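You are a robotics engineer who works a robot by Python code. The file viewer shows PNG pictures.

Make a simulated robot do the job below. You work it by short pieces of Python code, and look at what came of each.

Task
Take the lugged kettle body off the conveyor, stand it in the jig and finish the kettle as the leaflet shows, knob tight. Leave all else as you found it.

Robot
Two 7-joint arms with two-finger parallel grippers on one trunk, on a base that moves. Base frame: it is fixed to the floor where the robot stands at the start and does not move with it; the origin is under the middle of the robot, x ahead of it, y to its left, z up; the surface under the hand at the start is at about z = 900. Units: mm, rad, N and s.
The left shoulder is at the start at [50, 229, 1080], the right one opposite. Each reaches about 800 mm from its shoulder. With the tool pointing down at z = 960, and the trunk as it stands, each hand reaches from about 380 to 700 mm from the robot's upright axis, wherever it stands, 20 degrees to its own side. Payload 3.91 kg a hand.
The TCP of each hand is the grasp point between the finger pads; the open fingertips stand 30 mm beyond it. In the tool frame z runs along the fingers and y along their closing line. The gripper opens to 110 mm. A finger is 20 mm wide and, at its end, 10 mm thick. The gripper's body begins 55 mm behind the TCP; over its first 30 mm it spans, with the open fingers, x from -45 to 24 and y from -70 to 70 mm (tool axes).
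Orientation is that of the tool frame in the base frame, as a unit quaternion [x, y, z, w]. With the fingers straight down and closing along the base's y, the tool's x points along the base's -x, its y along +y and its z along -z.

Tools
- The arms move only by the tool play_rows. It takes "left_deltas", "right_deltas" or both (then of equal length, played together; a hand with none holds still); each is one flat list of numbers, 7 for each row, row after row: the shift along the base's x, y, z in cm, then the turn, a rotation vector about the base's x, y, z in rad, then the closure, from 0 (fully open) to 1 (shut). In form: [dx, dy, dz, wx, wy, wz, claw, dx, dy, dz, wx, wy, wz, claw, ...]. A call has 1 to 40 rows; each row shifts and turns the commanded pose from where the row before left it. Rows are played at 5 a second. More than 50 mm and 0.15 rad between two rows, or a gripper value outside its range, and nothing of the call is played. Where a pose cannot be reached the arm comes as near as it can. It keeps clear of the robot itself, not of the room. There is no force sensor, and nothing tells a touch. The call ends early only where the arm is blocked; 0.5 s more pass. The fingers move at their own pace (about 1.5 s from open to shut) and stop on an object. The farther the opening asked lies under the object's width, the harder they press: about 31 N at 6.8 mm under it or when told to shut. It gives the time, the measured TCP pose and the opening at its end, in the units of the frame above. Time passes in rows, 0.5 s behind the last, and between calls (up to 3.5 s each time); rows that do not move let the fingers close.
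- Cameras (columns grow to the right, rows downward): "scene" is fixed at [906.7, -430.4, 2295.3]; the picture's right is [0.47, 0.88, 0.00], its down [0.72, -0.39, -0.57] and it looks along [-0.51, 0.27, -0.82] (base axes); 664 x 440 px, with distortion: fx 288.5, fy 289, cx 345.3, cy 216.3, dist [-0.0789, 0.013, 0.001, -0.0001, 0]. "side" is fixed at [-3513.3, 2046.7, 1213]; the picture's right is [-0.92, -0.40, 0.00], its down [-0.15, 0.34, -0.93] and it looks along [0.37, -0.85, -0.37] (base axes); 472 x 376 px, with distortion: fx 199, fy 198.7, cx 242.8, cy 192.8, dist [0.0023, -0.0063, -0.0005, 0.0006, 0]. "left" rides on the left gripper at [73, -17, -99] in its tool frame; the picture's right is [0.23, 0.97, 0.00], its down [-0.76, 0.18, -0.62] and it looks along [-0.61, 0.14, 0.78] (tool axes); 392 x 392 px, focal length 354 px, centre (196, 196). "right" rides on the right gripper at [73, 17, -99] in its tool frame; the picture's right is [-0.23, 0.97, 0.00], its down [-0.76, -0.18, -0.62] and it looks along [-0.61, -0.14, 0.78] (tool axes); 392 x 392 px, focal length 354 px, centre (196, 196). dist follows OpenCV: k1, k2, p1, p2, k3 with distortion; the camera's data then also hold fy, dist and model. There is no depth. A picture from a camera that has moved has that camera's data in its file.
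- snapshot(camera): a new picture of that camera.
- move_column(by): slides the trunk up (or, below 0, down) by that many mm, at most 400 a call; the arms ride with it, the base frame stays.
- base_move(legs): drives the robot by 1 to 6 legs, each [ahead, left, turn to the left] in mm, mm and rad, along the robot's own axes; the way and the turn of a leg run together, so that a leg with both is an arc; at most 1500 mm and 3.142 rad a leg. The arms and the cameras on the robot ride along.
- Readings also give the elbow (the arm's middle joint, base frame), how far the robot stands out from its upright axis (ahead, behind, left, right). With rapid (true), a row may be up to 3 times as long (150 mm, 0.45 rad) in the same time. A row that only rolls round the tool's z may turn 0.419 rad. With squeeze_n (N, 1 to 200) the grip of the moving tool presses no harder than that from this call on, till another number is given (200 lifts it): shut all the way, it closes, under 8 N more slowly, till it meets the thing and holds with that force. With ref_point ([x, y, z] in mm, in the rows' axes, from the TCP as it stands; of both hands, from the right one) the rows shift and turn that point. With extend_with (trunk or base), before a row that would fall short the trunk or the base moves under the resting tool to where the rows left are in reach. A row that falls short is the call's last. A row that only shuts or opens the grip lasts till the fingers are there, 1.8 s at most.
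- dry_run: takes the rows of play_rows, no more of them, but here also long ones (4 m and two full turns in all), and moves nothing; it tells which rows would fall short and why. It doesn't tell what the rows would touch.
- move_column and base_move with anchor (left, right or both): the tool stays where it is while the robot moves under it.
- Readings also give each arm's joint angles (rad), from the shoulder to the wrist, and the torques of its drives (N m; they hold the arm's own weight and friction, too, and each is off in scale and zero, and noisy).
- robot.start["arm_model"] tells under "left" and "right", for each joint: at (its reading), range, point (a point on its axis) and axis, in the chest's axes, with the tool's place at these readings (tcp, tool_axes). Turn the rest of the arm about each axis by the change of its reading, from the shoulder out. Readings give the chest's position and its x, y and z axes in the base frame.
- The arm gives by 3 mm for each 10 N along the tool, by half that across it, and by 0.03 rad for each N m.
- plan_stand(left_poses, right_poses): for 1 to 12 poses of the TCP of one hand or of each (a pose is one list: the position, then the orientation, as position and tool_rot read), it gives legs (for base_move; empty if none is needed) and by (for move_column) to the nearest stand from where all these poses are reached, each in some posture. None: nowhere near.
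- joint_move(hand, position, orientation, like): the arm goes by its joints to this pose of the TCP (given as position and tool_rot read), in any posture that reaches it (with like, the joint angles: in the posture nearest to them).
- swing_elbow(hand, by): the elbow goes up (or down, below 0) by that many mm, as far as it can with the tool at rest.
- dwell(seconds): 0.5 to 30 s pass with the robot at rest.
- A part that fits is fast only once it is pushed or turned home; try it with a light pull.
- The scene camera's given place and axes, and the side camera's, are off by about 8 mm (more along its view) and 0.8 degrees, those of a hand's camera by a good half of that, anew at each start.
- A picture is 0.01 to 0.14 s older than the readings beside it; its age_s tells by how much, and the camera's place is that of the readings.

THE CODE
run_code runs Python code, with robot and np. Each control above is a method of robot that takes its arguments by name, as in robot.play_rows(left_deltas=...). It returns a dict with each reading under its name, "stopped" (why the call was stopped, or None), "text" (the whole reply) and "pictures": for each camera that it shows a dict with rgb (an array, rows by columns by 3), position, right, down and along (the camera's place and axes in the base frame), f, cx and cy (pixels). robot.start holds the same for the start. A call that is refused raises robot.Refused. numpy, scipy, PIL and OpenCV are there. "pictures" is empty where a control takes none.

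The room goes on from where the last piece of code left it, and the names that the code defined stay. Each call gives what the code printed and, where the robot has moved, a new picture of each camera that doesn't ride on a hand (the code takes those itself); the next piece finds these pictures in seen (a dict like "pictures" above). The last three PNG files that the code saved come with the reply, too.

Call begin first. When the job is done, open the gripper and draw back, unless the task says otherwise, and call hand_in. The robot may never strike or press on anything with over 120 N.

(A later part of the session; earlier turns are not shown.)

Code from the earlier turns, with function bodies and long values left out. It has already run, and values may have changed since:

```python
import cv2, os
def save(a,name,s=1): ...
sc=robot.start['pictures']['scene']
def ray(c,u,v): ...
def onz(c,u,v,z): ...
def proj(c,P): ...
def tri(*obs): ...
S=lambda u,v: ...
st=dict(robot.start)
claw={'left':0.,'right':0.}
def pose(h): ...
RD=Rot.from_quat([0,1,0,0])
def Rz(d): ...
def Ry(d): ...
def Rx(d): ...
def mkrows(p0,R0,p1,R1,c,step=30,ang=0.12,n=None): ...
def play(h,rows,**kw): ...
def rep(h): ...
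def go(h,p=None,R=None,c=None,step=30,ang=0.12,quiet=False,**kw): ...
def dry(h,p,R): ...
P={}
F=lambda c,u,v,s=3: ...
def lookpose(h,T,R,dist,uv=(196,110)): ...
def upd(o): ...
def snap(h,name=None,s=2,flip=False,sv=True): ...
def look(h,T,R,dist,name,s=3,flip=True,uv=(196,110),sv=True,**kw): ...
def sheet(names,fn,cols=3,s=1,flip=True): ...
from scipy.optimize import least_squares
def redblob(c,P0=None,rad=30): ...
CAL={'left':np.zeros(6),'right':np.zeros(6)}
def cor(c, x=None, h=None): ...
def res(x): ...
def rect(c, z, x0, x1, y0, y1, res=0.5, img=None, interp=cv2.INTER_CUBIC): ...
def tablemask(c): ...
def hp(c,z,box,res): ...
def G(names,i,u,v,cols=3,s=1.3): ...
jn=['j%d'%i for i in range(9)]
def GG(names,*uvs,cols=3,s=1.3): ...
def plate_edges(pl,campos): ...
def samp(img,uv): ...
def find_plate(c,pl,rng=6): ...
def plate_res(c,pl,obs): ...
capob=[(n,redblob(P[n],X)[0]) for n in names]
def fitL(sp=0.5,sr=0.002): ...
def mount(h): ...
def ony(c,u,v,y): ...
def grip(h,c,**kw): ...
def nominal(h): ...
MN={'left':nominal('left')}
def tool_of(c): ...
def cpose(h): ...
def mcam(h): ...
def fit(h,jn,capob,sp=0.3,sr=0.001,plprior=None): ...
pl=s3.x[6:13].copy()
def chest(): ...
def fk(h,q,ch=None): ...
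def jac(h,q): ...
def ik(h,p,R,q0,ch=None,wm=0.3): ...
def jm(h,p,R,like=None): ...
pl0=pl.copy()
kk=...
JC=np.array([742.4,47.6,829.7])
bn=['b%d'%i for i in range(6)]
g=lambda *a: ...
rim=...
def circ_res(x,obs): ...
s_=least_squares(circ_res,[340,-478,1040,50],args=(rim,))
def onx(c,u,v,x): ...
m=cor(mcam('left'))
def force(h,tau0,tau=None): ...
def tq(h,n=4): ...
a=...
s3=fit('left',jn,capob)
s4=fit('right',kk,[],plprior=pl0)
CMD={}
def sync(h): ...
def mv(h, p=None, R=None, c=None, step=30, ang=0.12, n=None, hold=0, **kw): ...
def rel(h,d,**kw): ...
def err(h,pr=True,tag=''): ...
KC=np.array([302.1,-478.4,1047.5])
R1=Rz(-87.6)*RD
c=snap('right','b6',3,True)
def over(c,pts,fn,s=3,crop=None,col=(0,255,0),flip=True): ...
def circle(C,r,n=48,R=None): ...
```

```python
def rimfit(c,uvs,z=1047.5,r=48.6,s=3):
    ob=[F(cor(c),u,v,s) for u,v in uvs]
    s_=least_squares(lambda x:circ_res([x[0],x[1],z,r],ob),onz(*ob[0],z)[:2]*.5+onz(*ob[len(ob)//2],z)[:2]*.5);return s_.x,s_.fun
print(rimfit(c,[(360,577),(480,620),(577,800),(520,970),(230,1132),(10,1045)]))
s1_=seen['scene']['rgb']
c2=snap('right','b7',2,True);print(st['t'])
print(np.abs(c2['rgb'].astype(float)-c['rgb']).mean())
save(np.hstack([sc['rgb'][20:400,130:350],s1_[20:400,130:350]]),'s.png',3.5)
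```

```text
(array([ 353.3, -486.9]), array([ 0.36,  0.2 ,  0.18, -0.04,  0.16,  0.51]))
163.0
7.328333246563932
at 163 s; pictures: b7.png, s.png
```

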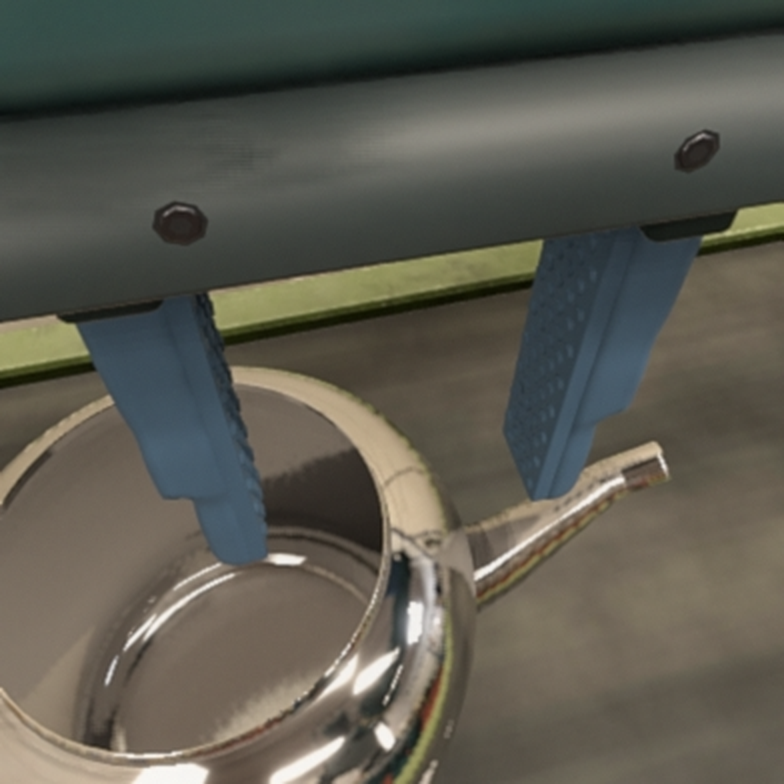

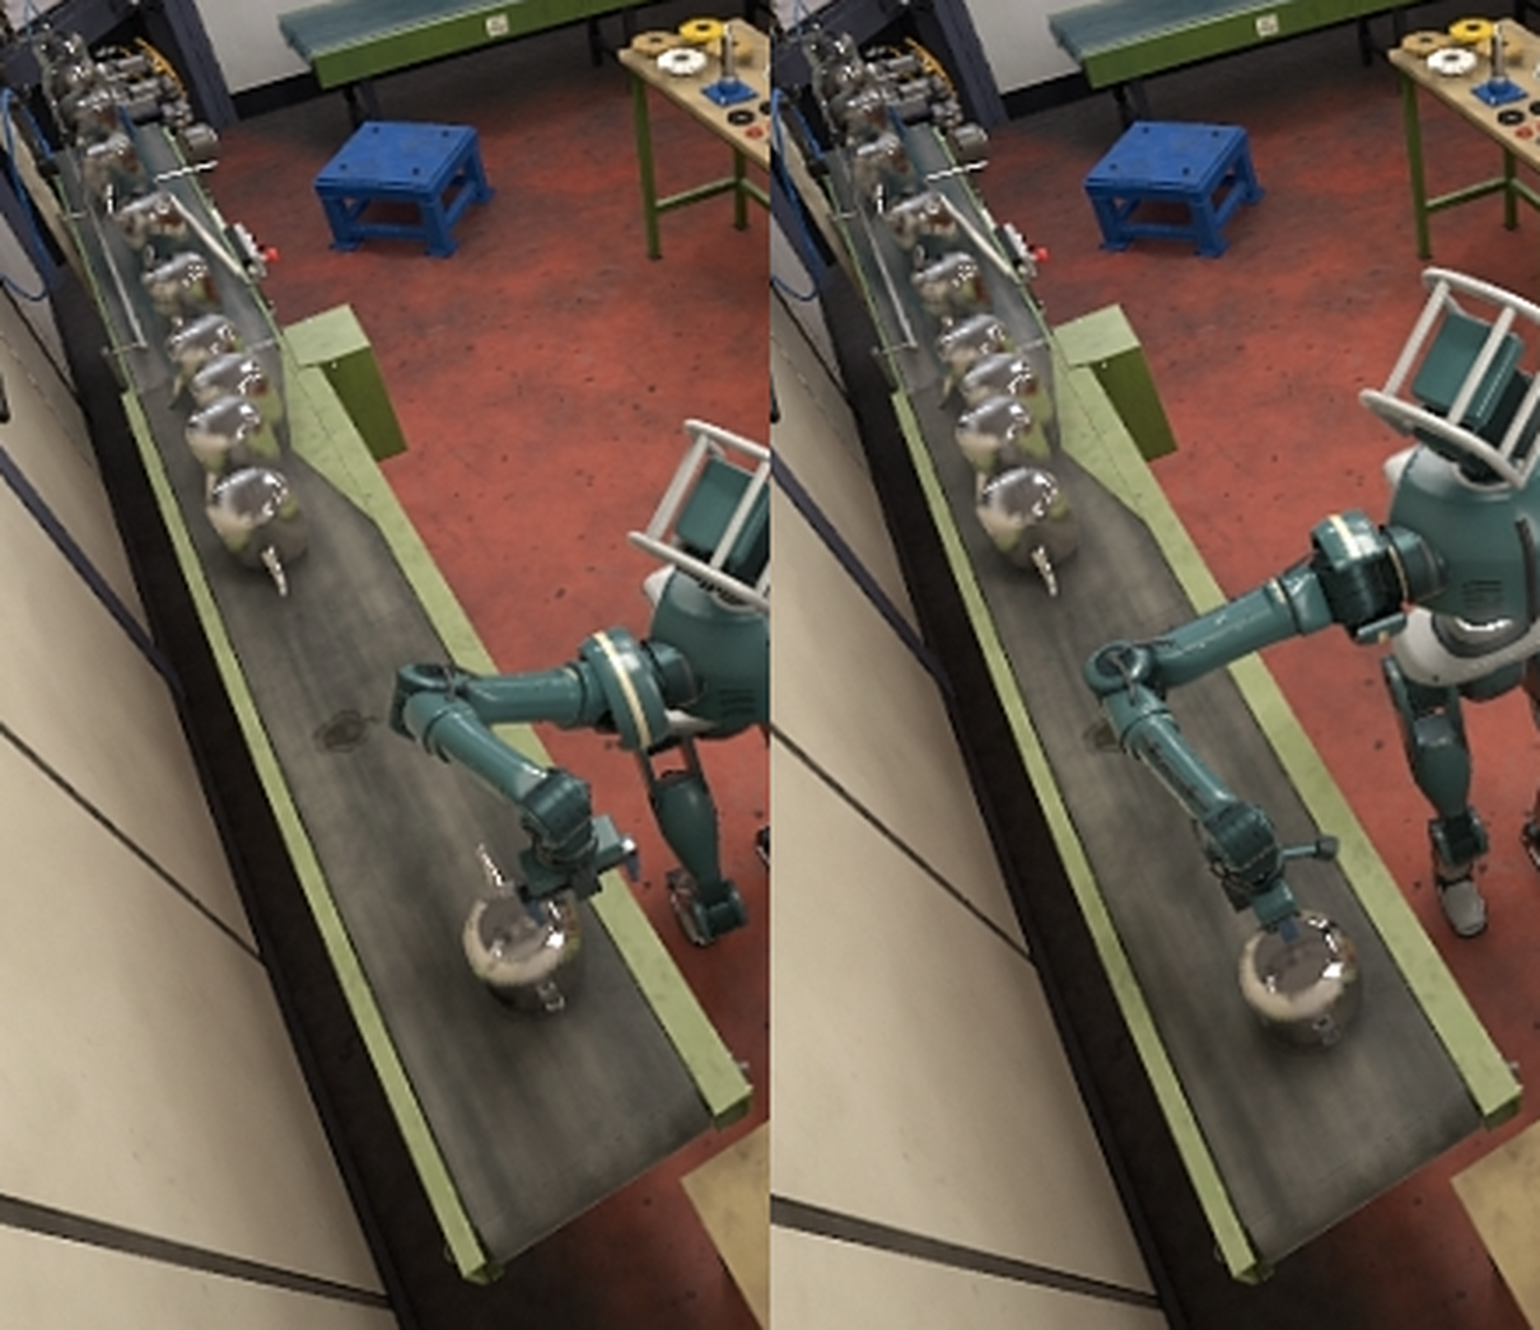

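```python
print('spout tip',onz(*F(cor(c),992,689),1041.9))
KC=np.array([353.3,-486.9,1047.5])
rel('right',[0,0,60],step=20)
mv('right',KC+[0,20,140],R1,hold=2);c=snap('right','b8',3,True);a=over(c,circle(KC,48.6),'b8.png')
upd(robot.dwell(seconds=3))
mv('right',KC+[30,20,140],Rz(-125)*RD,hold=2);c=snap('right','b9',3,True);a=over(c,circle(KC,48.6),'b9.png')
```

```text
spout tip [ 225.59 -490.27 1041.9 ]
at 170 s; pictures: scene, side, b8.png, b9.png
```

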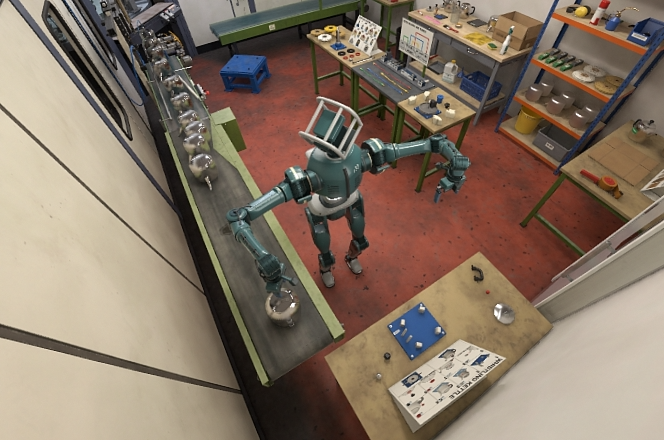

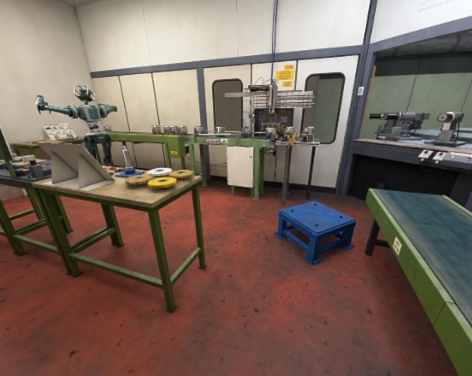

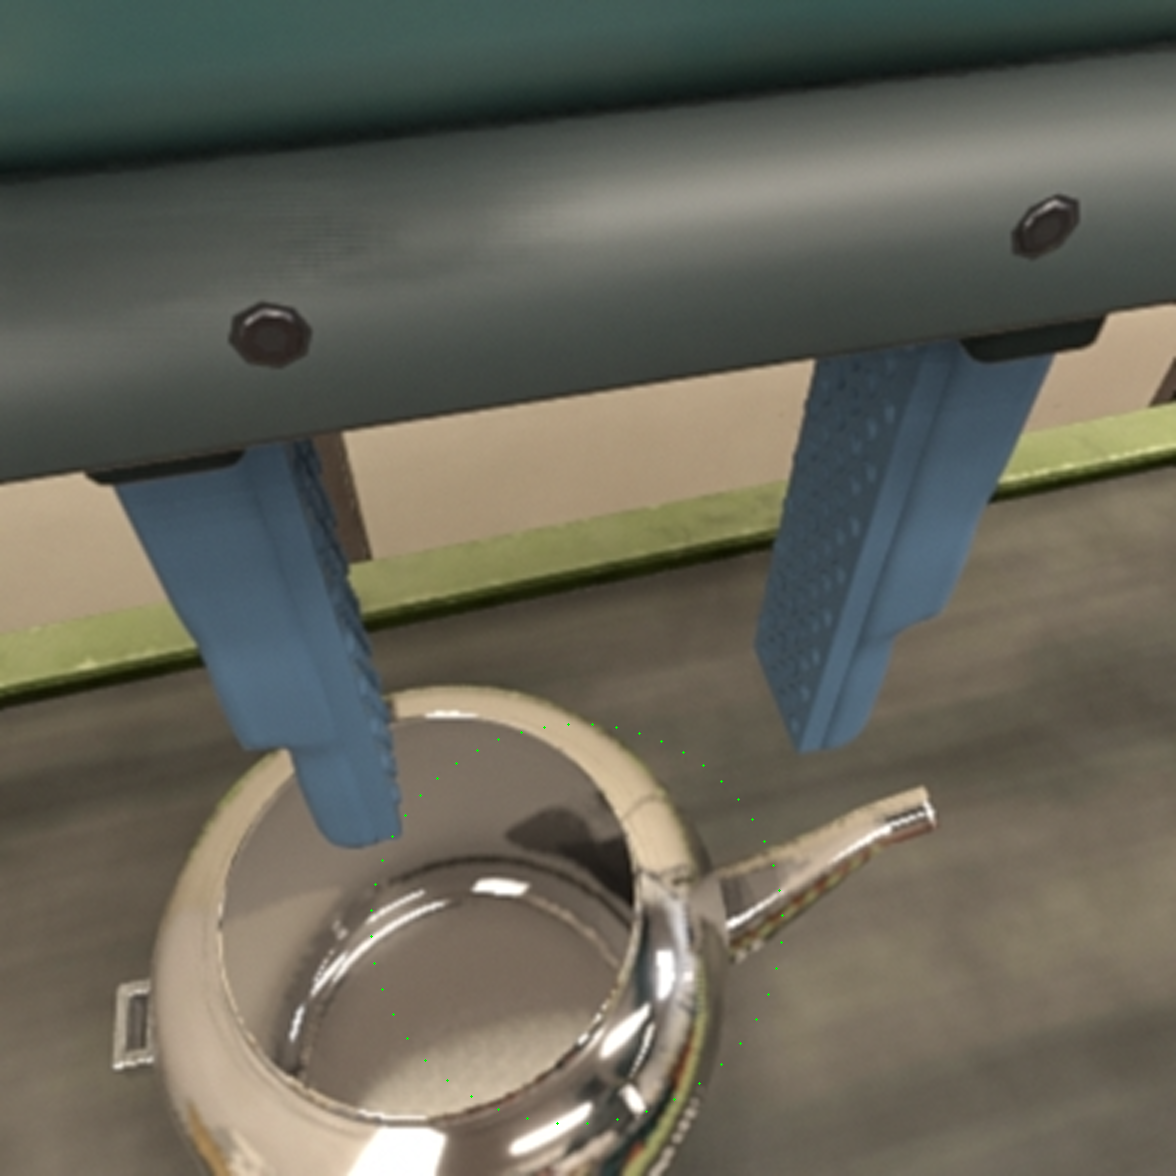

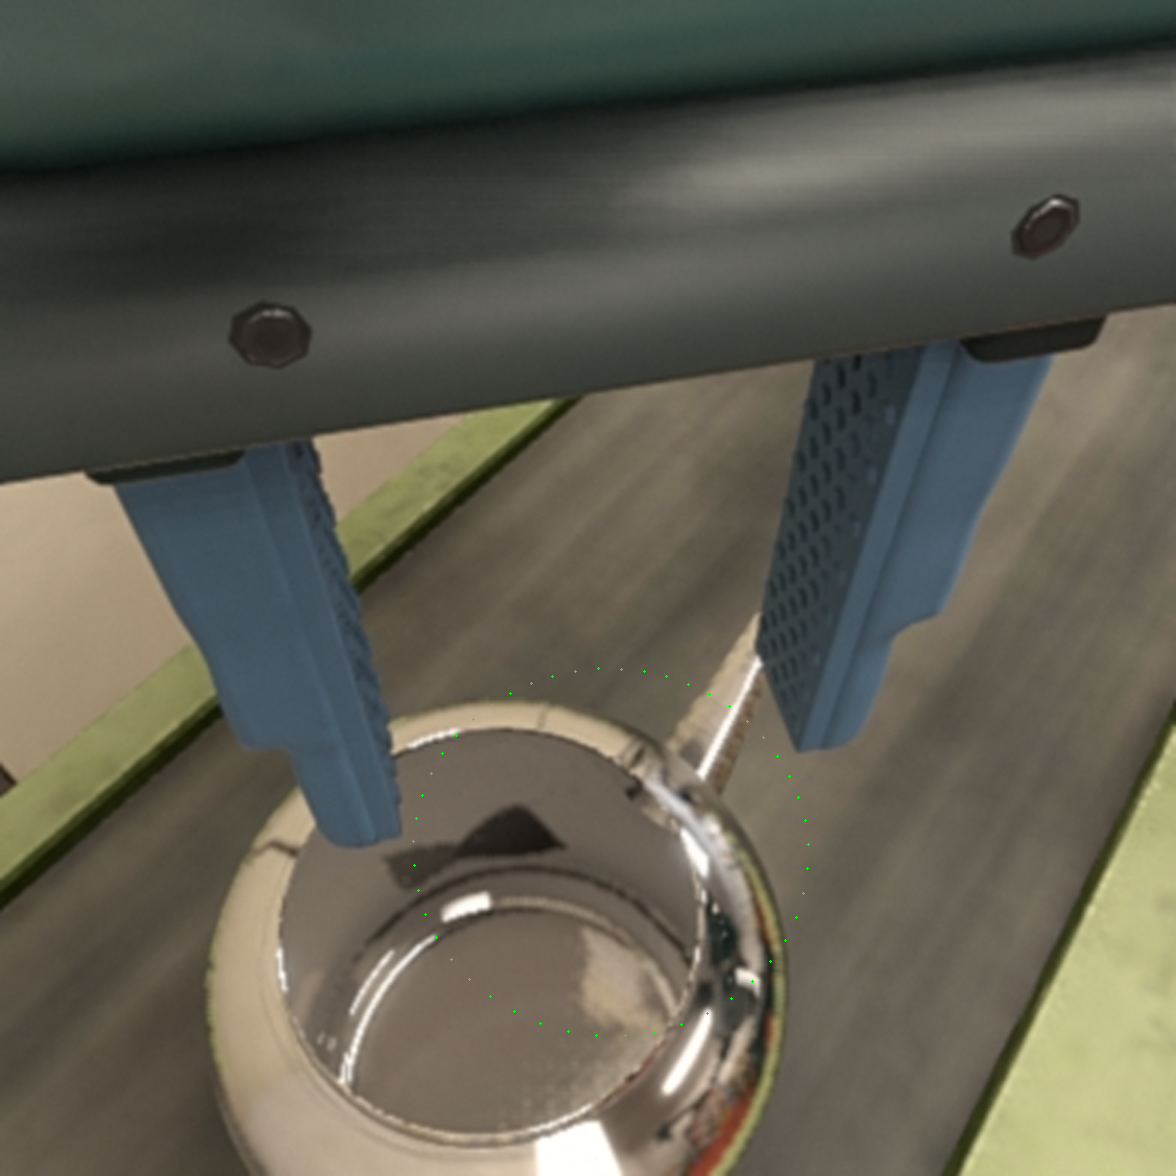

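```python
print('b8',rimfit(P['b8'],[(219,930),(450,718),(560,755),(637,900),(590,1035),(400,1119),(270,1060)]))
print('b9',rimfit(P['b9'],[(281,940),(480,728),(620,765),(701,910),(650,1060),(480,1140),(340,1090)]))
print('spout',onz(*F(cor(P['b8']),931,808),1041.9),'lug',onz(*F(cor(P['b8']),137,1022),1004.8))
print(st['t'],st['robot x, y, heading'],st['chest position'])
save(np.hstack([s1_[220:400,220:350],seen['scene']['rgb'][220:400,220:350]]),'s.png',5)
```

```text
b8 (array([ 387.16, -494.13]), array([1.02, 0.9 , 0.04, 0.44, 0.8 , 0.17, 0.1 ]))
b9 (array([ 386.95, -494.35]), array([0.58, 1.42, 0.73, 0.59, 0.57, 0.57, 1.18]))
spout [ 258.67 -496.69 1041.9 ] lug [ 468.87 -492.5  1004.8 ]
170.0 [-61.2, 0.4, -0.007] [-63.0, 0.1, 1262.4]
at 170 s; pictures: s.png
```

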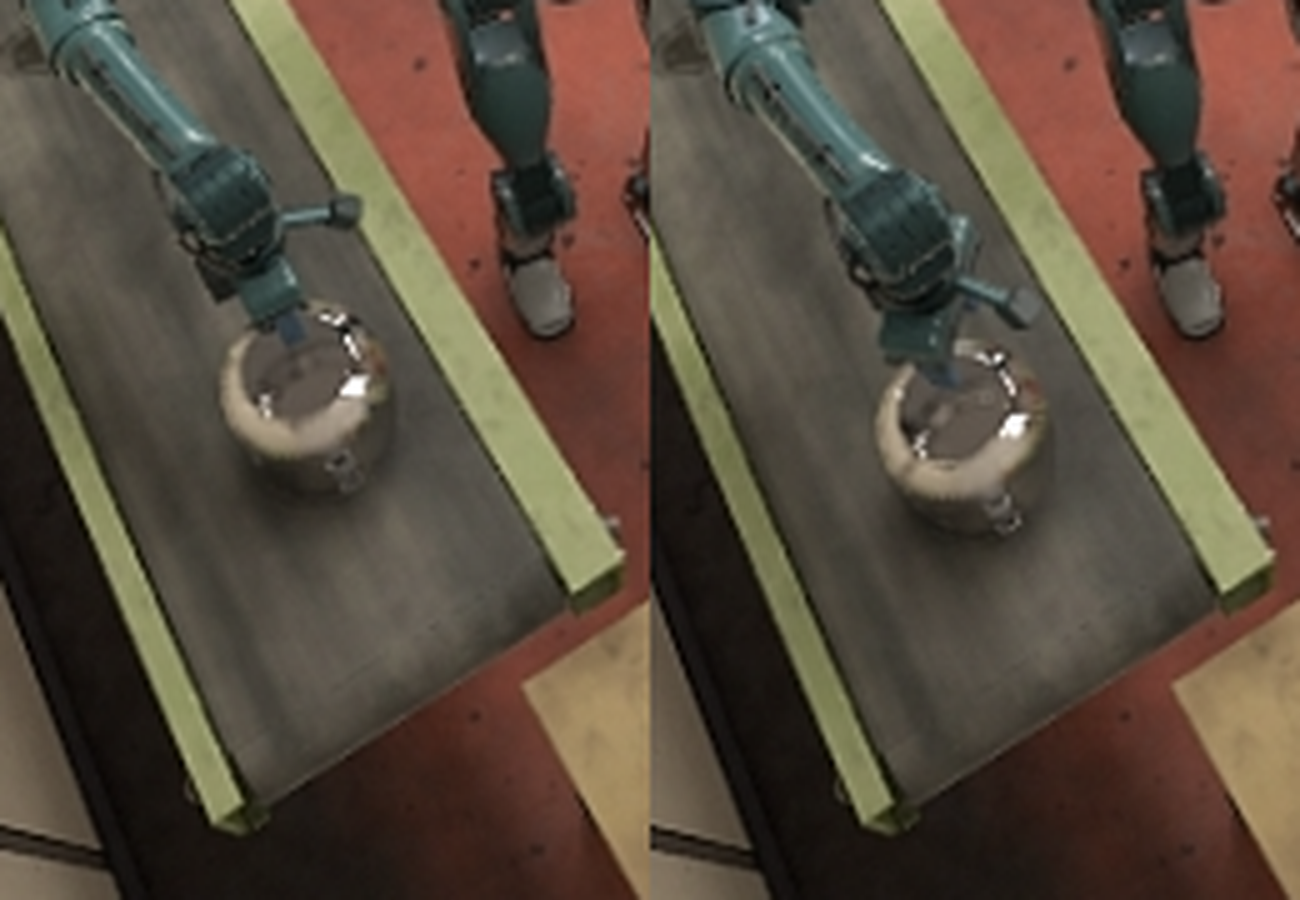

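```python
KC=np.array([387.1,-494.2,1047.5]);R1=Rz(-88.9)*RD
mv('right',KC+[0,0,110],R1)
mv('right',KC+[0,0,50],R1,step=20,hold=6);err('right');rep('right');print(st['right_elbow'])
c=snap('right','b10',3,True);a=over(c,circle(KC,48.6,96),'b10.png')
```

```text
right at [ 387.08 -493.07 1098.24] err [-0.02  1.13  0.74] deg [ 0.01 -0.19  0.27] w 54.9 tq [9.09, -3.89, 5.88, -0.87, 0.08, -0.05, -0.03]
right p [ 386.9 -492.5 1097.2] x [-0.02  1.    0.  ] y [1.   0.02 0.  ] z [ 0.  0. -1.] w 54.9 q [ 1.94  1.28 -1.96  1.46  1.68 -1.55  1.71] t 173.6
[89.2, -521.4, 1290.9]
at 174 s; pictures: scene, side, b10.png
```

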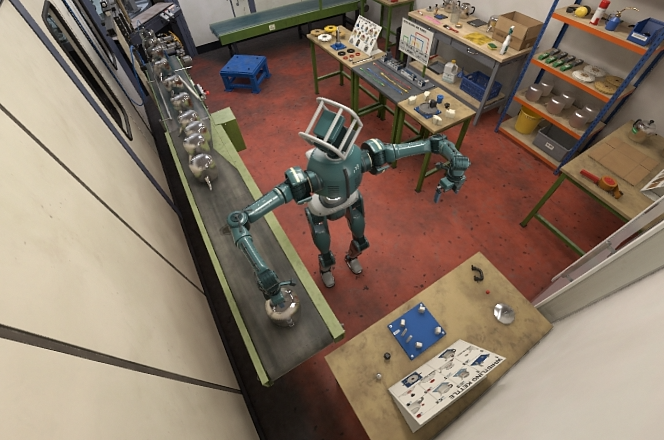

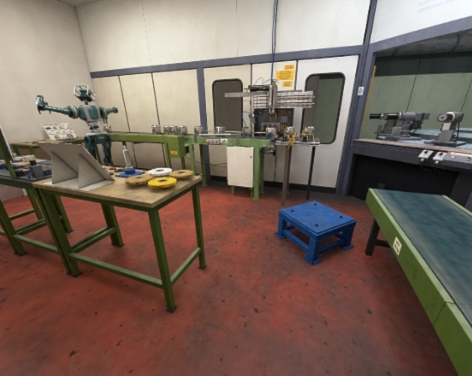

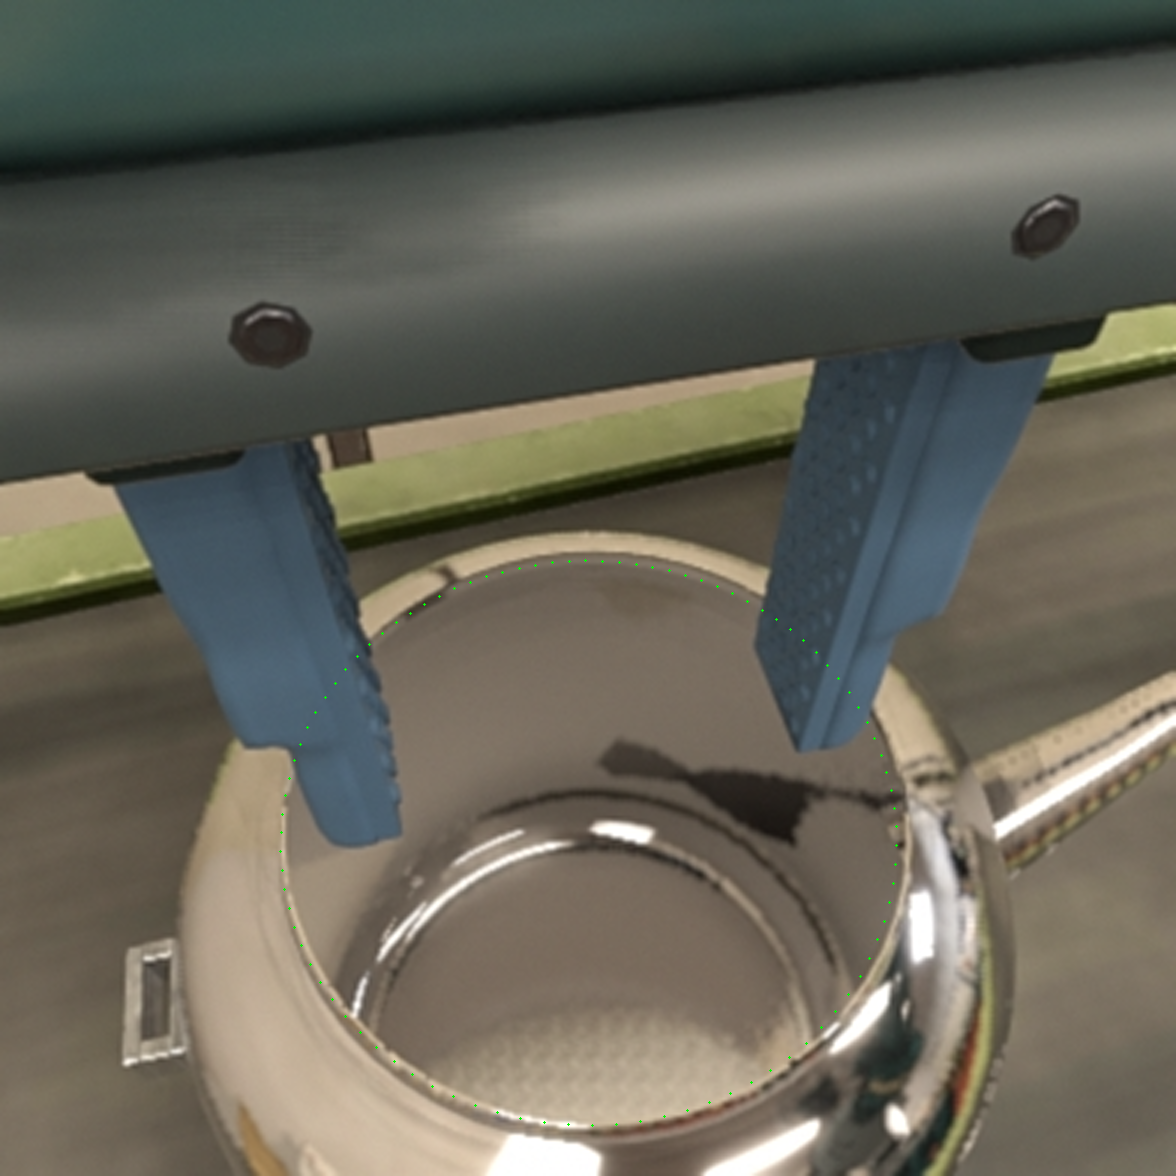

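```python
print(rimfit(c,[(286,850),(420,603),(600,553),(740,592),(903,830),(850,1000),(600,1123),(400,1063),(315,965)]))
mv('right',[386.4,-496,1058.5],R1,step=12,hold=1);err('right')
for cc in (.38,.33,.29,.25,0):
    grip('right',cc)
err('right');t0=np.array(st['right_joint torques'])
snap('right','b11',2,True)
rel('right',[0,0,25],step=5,hold=2);err('right');print(force('right',t0))
snap('right','b12',2,True)
```

```text
(array([ 386.29, -494.7 ]), array([-0.03,  0.55,  1.18,  0.08,  0.51,  0.57,  0.44,  0.62,  0.44]))
 right at [ 385.93 -494.91 1058.6 ] err [-0.47  1.09  0.1 ] deg [-0.03 -0.11  0.19] w 54.9 tq [9.12, -2.7, 5.8, -0.51, 0.04, 0.0, -0.01]
right width 68.1
right width 71.2
right width 72.8
right width 74.2
right width 75.4
 right at [ 387.   -496.59 1059.46] err [ 0.6  -0.59  0.96] deg [-0.12  0.01  0.25] w 75.4 tq [8.91, -3.15, 5.67, -0.8, 0.1, -0.04, -0.05]
 right at [ 386.95 -495.69 1081.39] err [ 0.55  0.31 -2.11] deg [-0.07 -0.01  0.18] w 75.4 tq [9.89, -4.03, 6.97, -0.99, 0.08, 0.04, -0.04]
[-0.51 -0.05 -3.42]
at 195 s; pictures: scene, side, b11.png, b12.png
```

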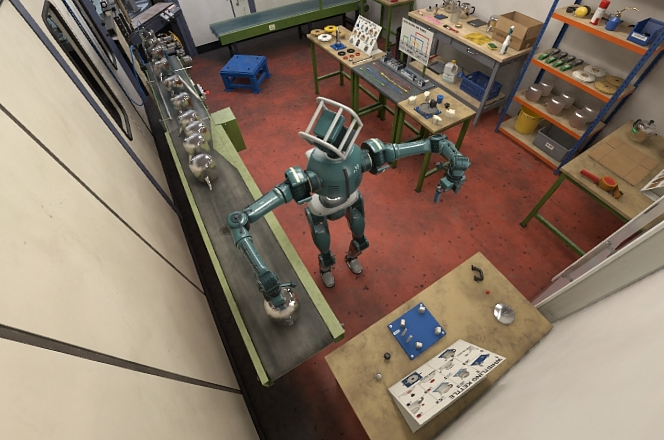

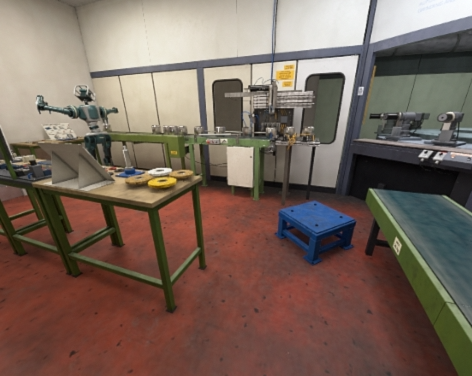

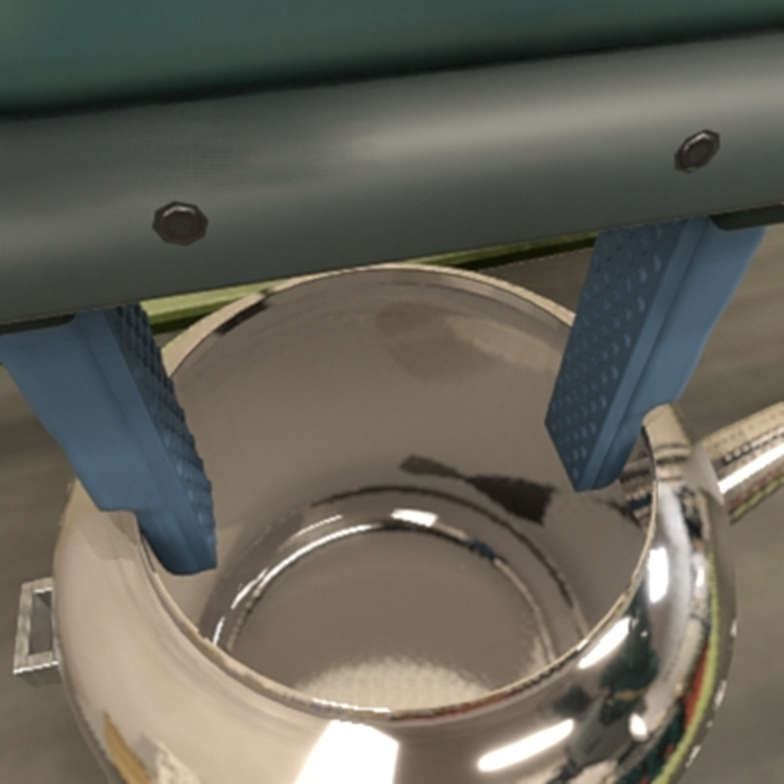

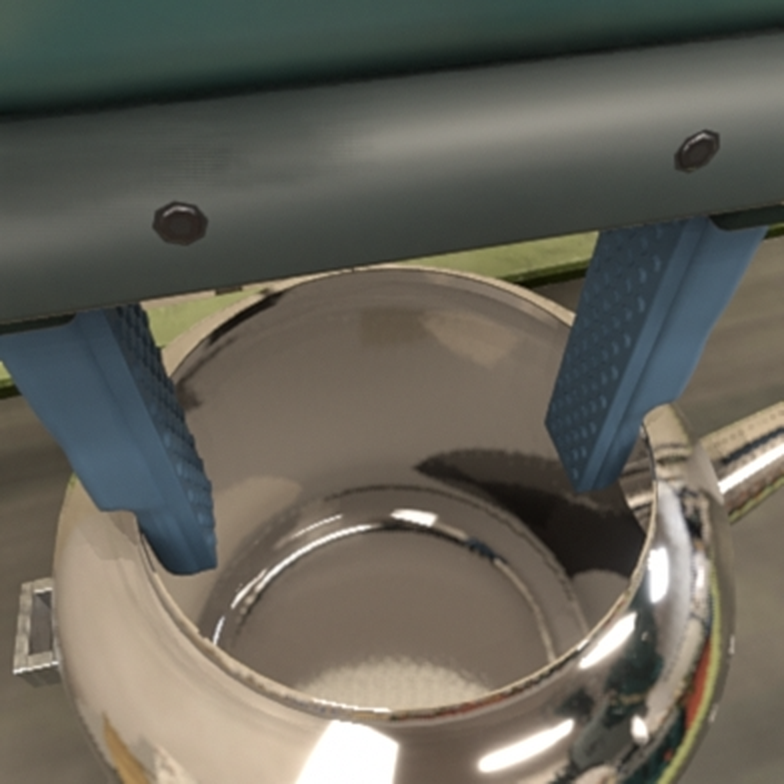

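```python
rel('right',[0,0,90],step=12)
mv('right',[440,-260,1180],Rz(4.4)*RD,step=15,ang=0.08,hold=1);err('right');rep('right');print(st['right_elbow'])
snap('right','b13',2,True)
```

```text
right at [ 441.4  -260.06 1177.95] err [ 1.4  -0.06 -2.05] deg [0.16 0.01 0.17] w 75.4 tq [13.53, -2.02, 6.76, -2.0, 0.01, 0.0, 0.01]
right p [ 440.8 -257.8 1177.4] x [-1.   -0.08 -0.  ] y [-0.08  1.    0.  ] z [-0.  0. -1.] w 75.4 q [ 1.94  0.8  -1.77  1.53  1.82 -1.64  0.62] t 203.7
[198.8, -437.7, 1339.3]
at 204 s; pictures: scene, side, b13.png
```

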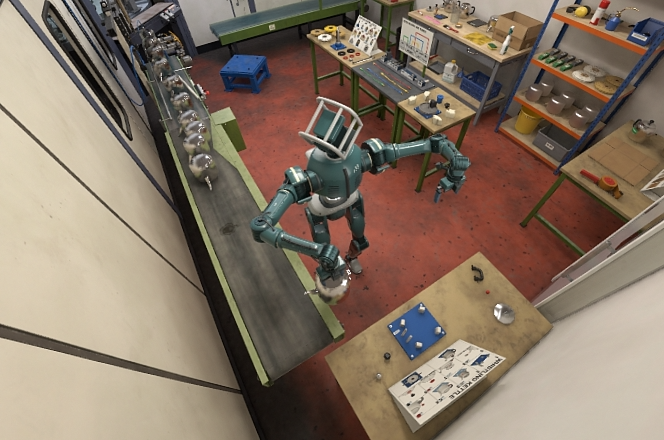

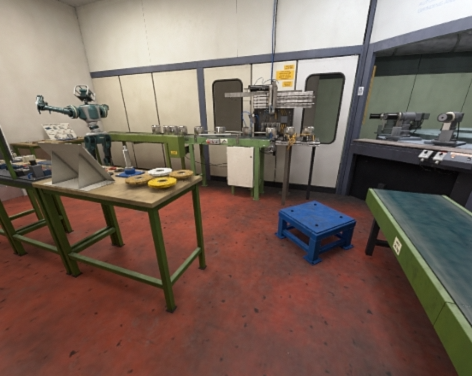

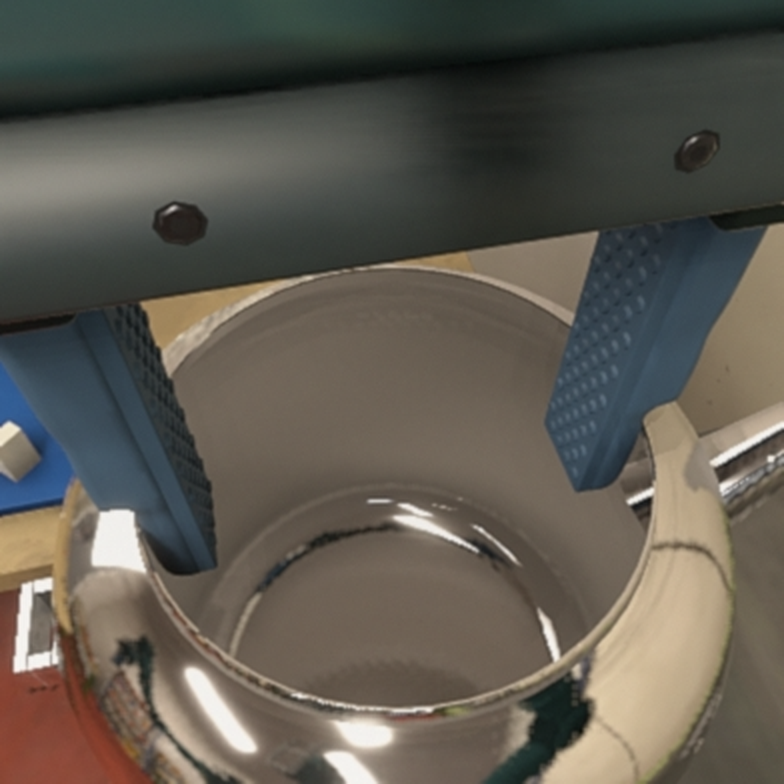

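```python
o=upd(robot.base_move(legs=[[300,110,0]]));print(st['robot x, y, heading'],st['stands out'],st['chest position'])
sync('right');sync('left');rep('right');rep('left')
upd(robot.move_column(by=-40));sync('right');sync('left')
mv('right',[JC[0],JC[1],1135],Rz(4.4)*RD,step=15,hold=1);err('right');rep('right');print(st['right_elbow'])
c=snap('right','b14',3,True)
```

```text
[236.9, 111.3, -0.01] [554.0, 295.0, 564.0, 505.0] [239.0, 109.3, 1261.0]
right p [ 742.2 -150.9 1177. ] x [-1.   -0.08  0.  ] y [-0.08  1.    0.  ] z [-0.  0. -1.] w 75.4 q [ 1.94  0.8  -1.77  1.53  1.82 -1.64  0.63] t 218.0
left p [ 663.2  486.8 1267.3] x [-1.    0.01  0.  ] y [0.01 1.   0.  ] z [-0.  0. -1.] w 109.5 q [ 2.04  1.15 -1.55  1.64  1.81 -2.01  0.55] t 218.0
 right at [ 742.86   47.82 1135.94] err [0.46 0.22 0.94] deg [ 0.02 -0.03  0.1 ] w 75.4 tq [15.2, 1.55, 6.66, -1.82, 0.07, 0.01, -0.06]
right p [ 741.6   47.3 1135.1] x [-1.   -0.08  0.  ] y [-0.08  1.    0.  ] z [-0.  0. -1.] w 75.4 q [ 1.9   0.32 -1.72  1.38  1.88 -1.59  0.96] t 223.7
[572.1, -199.8, 1311.5]
at 224 s; pictures: scene, side, b14.png
```

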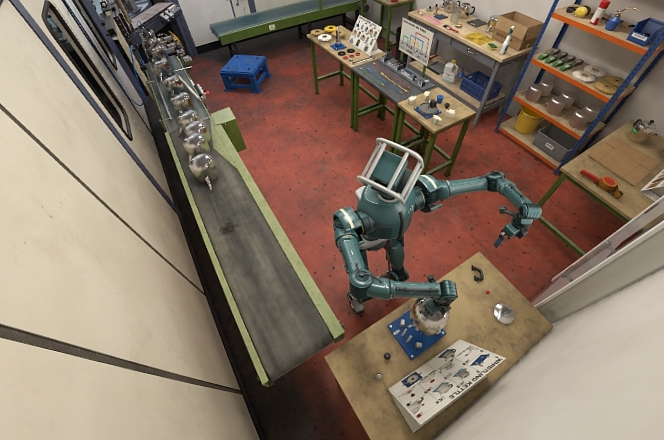

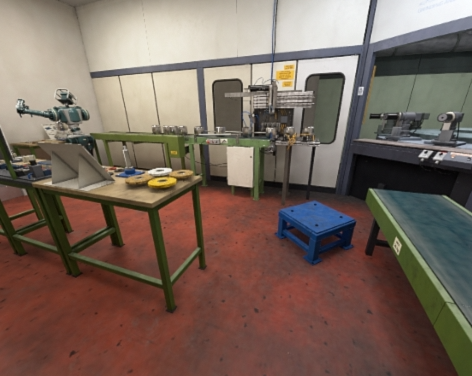

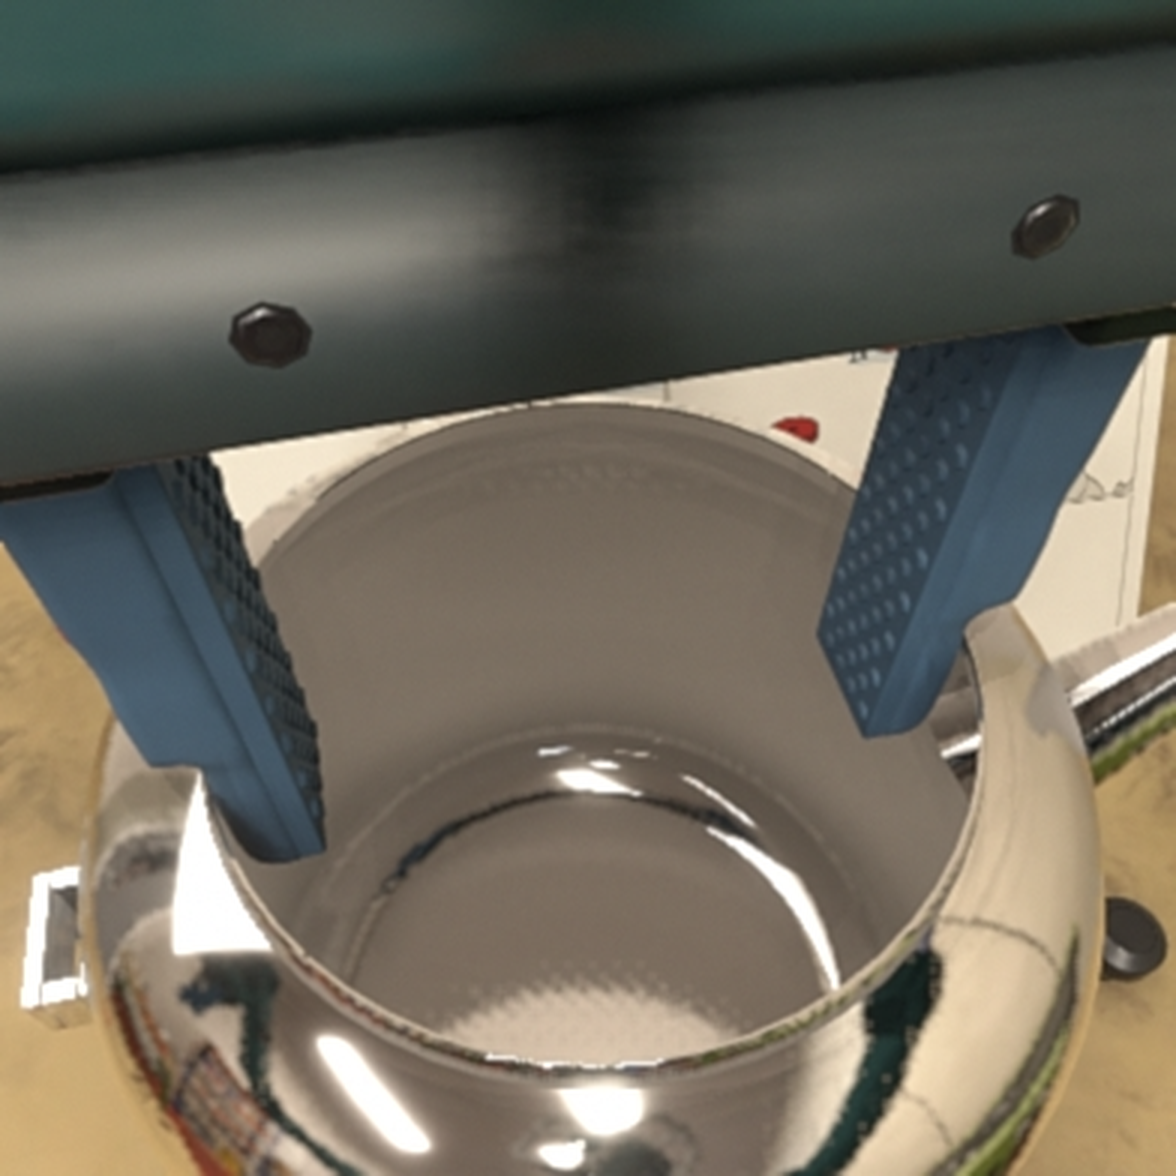

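```python
mv('right',[JC[0],JC[1],1042],step=12,hold=1);err('right');rep('right')
def lk(h,T,R,dist,name,s=3,uv=(196,110),sv=True,**kw):
    p=lookpose(h,T,R,dist,uv);mv(h,p,R,hold=1,**kw);return snap(h,name,s,True,sv)
Rv=Rz(-70)*Ry(-38)*RD
p=lookpose('left',[742,48,900],Rv,400);print(p,ik('left',p,Rv,np.array(st['left_joint angles'])))
mv('left',[640,420,1100],Rz(-30)*Ry(-10)*RD)
c=lk('left',[742,48,900],Rv,400,'c0');rep('left');print(st['left_elbow'])
def platepts(pl):
    return np.concatenate([np.linspace(A,B,20) for A,B,_,_ in plate_edges(pl,np.array([742,48,3000.]))])
def kettlepts(C,r=75):
    C=np.array(C);return np.concatenate([circle(C+[0,0,147.5],49),circle(C+[0,0,5],r),circle(C+[0,0,105],r)])
pr,_=cpose('right')
over(c,np.r_[platepts(pl),kettlepts(pr-[0,0,159.5])],'c0.png');
```

```text
right at [ 741.19   48.26 1042.34] err [-1.21  0.66  0.34] deg [ 0.1  -0.05  0.11] w 75.4 tq [15.3, 0.23, 6.82, -1.67, 0.09, -0.07, -0.01]
right p [ 739.7   49.7 1043. ] x [-1.   -0.08  0.  ] y [-0.08  1.    0.  ] z [-0.  0. -1.] w 75.4 q [ 1.75  0.33 -1.79  1.45  1.76 -1.43  1.  ] t 228.2
[ 642.36  261.85 1050.31] (array([ 1.29,  1.17, -1.33,  2.19,  1.63, -0.97, -0.25]), np.float64(0.001121650764128488), np.float64(0.32071996487483645))
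left p [ 641.3  262.2 1049.7] x [-0.27  0.74 -0.61] y [ 0.94  0.34 -0.  ] z [ 0.21 -0.58 -0.79] w 109.5 q [ 1.54  1.18 -1.62  2.2   1.68 -0.87 -0.26] t 232.3
[429.0, 615.1, 1219.5]
at 233 s; pictures: scene, side, c0.png
```

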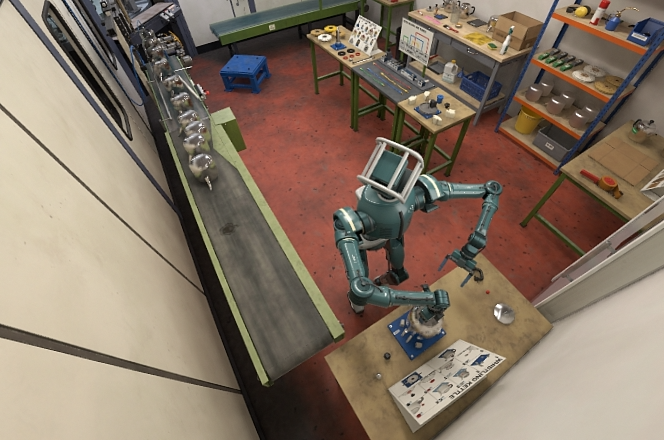

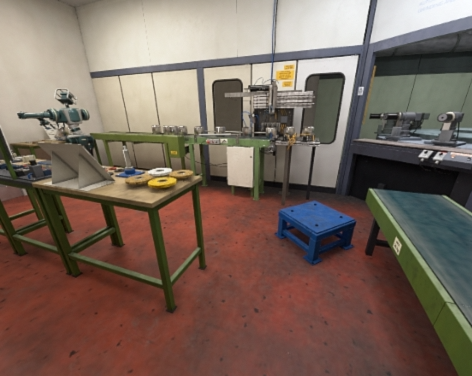

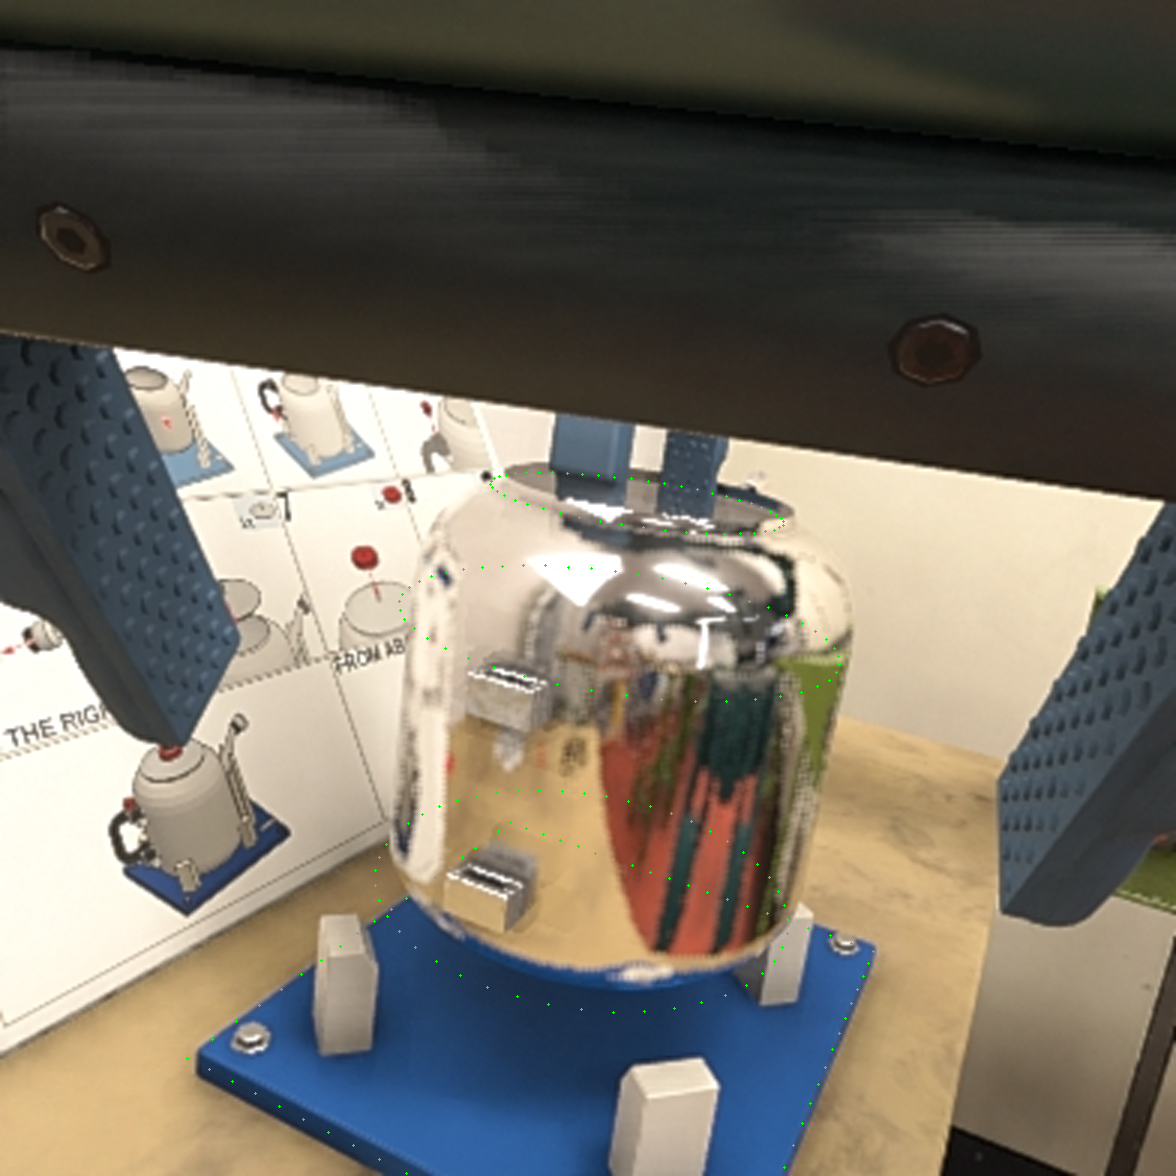

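```python
c0=P['c0'];c=snap('left','c1',3,True);print(c0['position'],c['position'],c0['along'].tolist(),c['along'].tolist(),c0['age_s'],c['age_s'])
pr,_=cpose('right');print(pr)
over(c,np.r_[platepts(pl),kettlepts(pr-[0,0,159.5])],'c1.png');
o_=find_plate(cor(c),pl,7);r_=plate_res(cor(c),pl,o_);print([(k,np.round(r_[o_[:,0]==k].mean(),1),(o_[:,0]==k).sum()) for k in range(4) if (o_[:,0]==k).any()])
```

```text
[ 584.2  365.6 1084.4] [ 584.2  365.7 1084.4] [0.4607, -0.8529, -0.2458] [0.4615, -0.8522, -0.2464] 0.103 0.09
[ 741.46   48.16 1042.42]
[(0, np.float64(0.7), np.int64(8)), (1, np.float64(0.4), np.int64(14)), (2, np.float64(-2.9), np.int64(7)), (3, np.float64(-0.2), np.int64(3))]
at 236 s; pictures: c1.png
```

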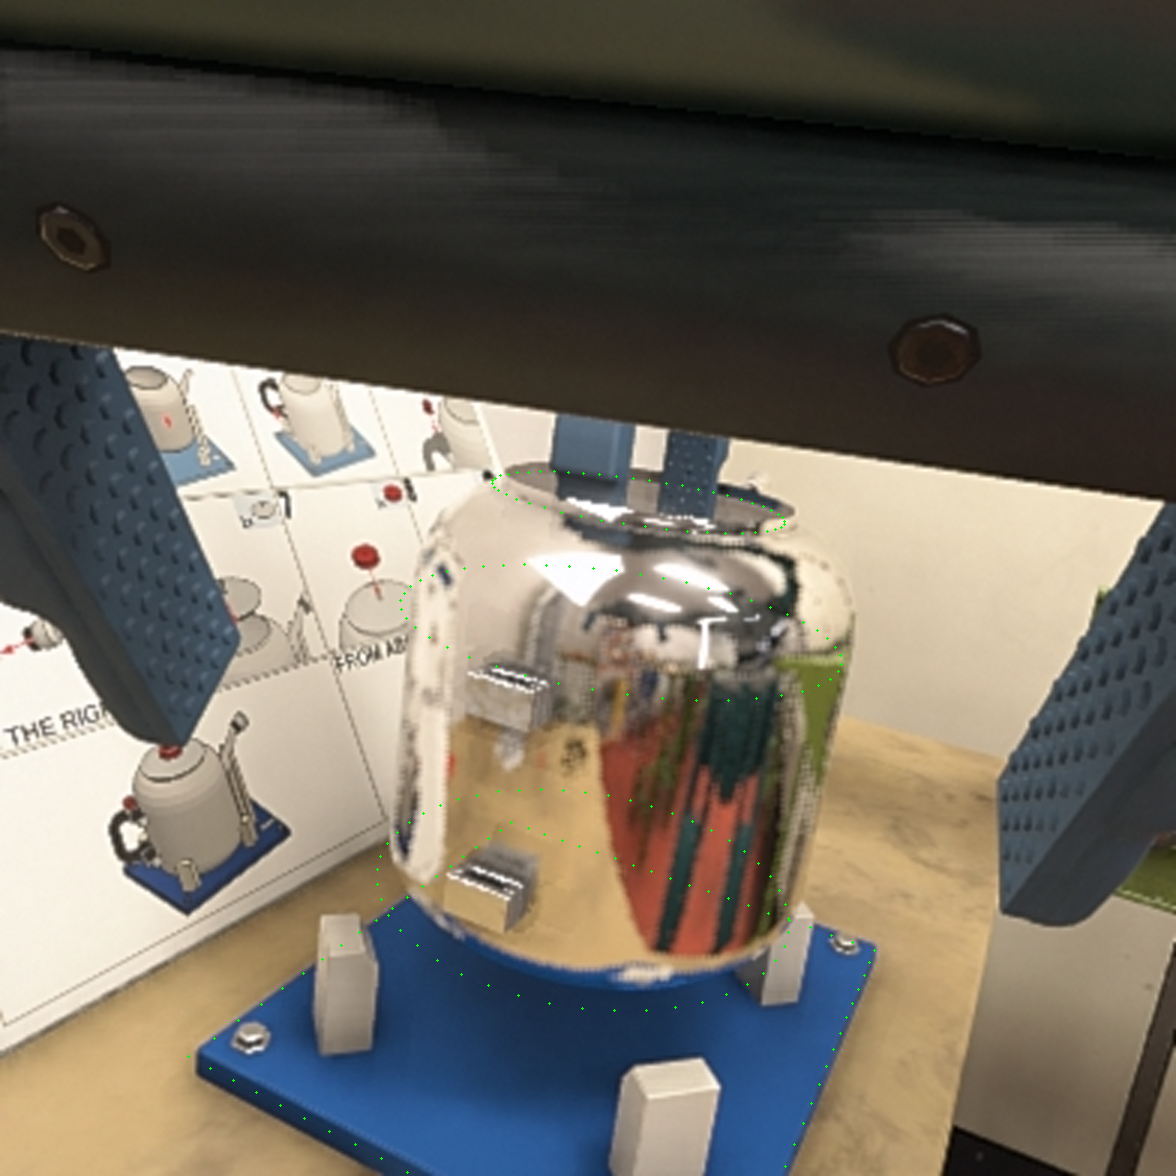

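```python
mv('right',[JC[0],JC[1],1025],step=8);err('right');t0=np.array(st['right_joint torques'])
for z in (1017,1009,1001,995,991,988,985,982):
    mv('right',[JC[0],JC[1],z],step=4);e,w=err('right');f=force('right',t0);print('   F',f)
    if e[2]>3.5 or np.linalg.norm(f)>14:break
c=snap('left','c2',3,True)
```

```text
right at [ 741.24   47.31 1023.95] err [-1.16 -0.29 -1.05] deg [0.12 0.1  0.12] w 75.4 tq [15.87, 0.32, 7.09, -1.48, 0.05, -0.06, -0.02]
 right at [ 742.1    47.64 1016.89] err [-0.3   0.04 -0.11] deg [0.08 0.07 0.19] w 75.4 tq [15.18, 0.89, 6.72, -1.23, -0.01, -0.01, -0.05]
   F [-0.36 -0.01  1.44]
 right at [ 742.59   48.02 1009.74] err [0.19 0.42 0.74] deg [ 0.07 -0.04  0.11] w 75.4 tq [15.19, 0.16, 6.6, -1.69, 0.04, -0.01, -0.1]
   F [-0.25 -0.17  1.69]
 right at [ 742.34   48.21 1001.8 ] err [-0.06  0.61  0.8 ] deg [ 0.12 -0.01  0.12] w 75.4 tq [15.15, 0.24, 6.65, -1.43, 0.04, 0.0, -0.07]
   F [-0.2  -0.25  1.69]
 right at [741.07  47.56 994.47] err [-1.33 -0.04 -0.53] deg [0.07 0.02 0.06] w 75.4 tq [15.12, 0.1, 6.66, -1.45, 0.08, -0.04, -0.09]
   F [ 0.07 -0.19  1.57]
 right at [740.84  46.63 992.23] err [-1.56 -0.97  1.23] deg [ 0.06 -0.03 -0.02] w 75.4 tq [14.84, -0.16, 6.58, -1.06, 0.21, 0.05, 0.01]
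   F [ 0.49 -0.9   2.25]
 right at [741.7   47.89 990.92] err [-0.7   0.29  2.92] deg [0.03 0.06 0.07] w 75.4 tq [13.52, 0.49, 5.05, -0.83, 0.07, -0.1, -0.01]
   F [0.25 0.24 6.01]
 right at [741.7   47.9  990.89] err [-0.7   0.3   5.89] deg [0.03 0.   0.08] w 75.4 tq [10.91, 0.53, 3.41, -0.36, 0.06, 0.15, 0.0]
   F [-0.4  -0.79 12.32]
at 247 s; pictures: scene, side, c2.png
```

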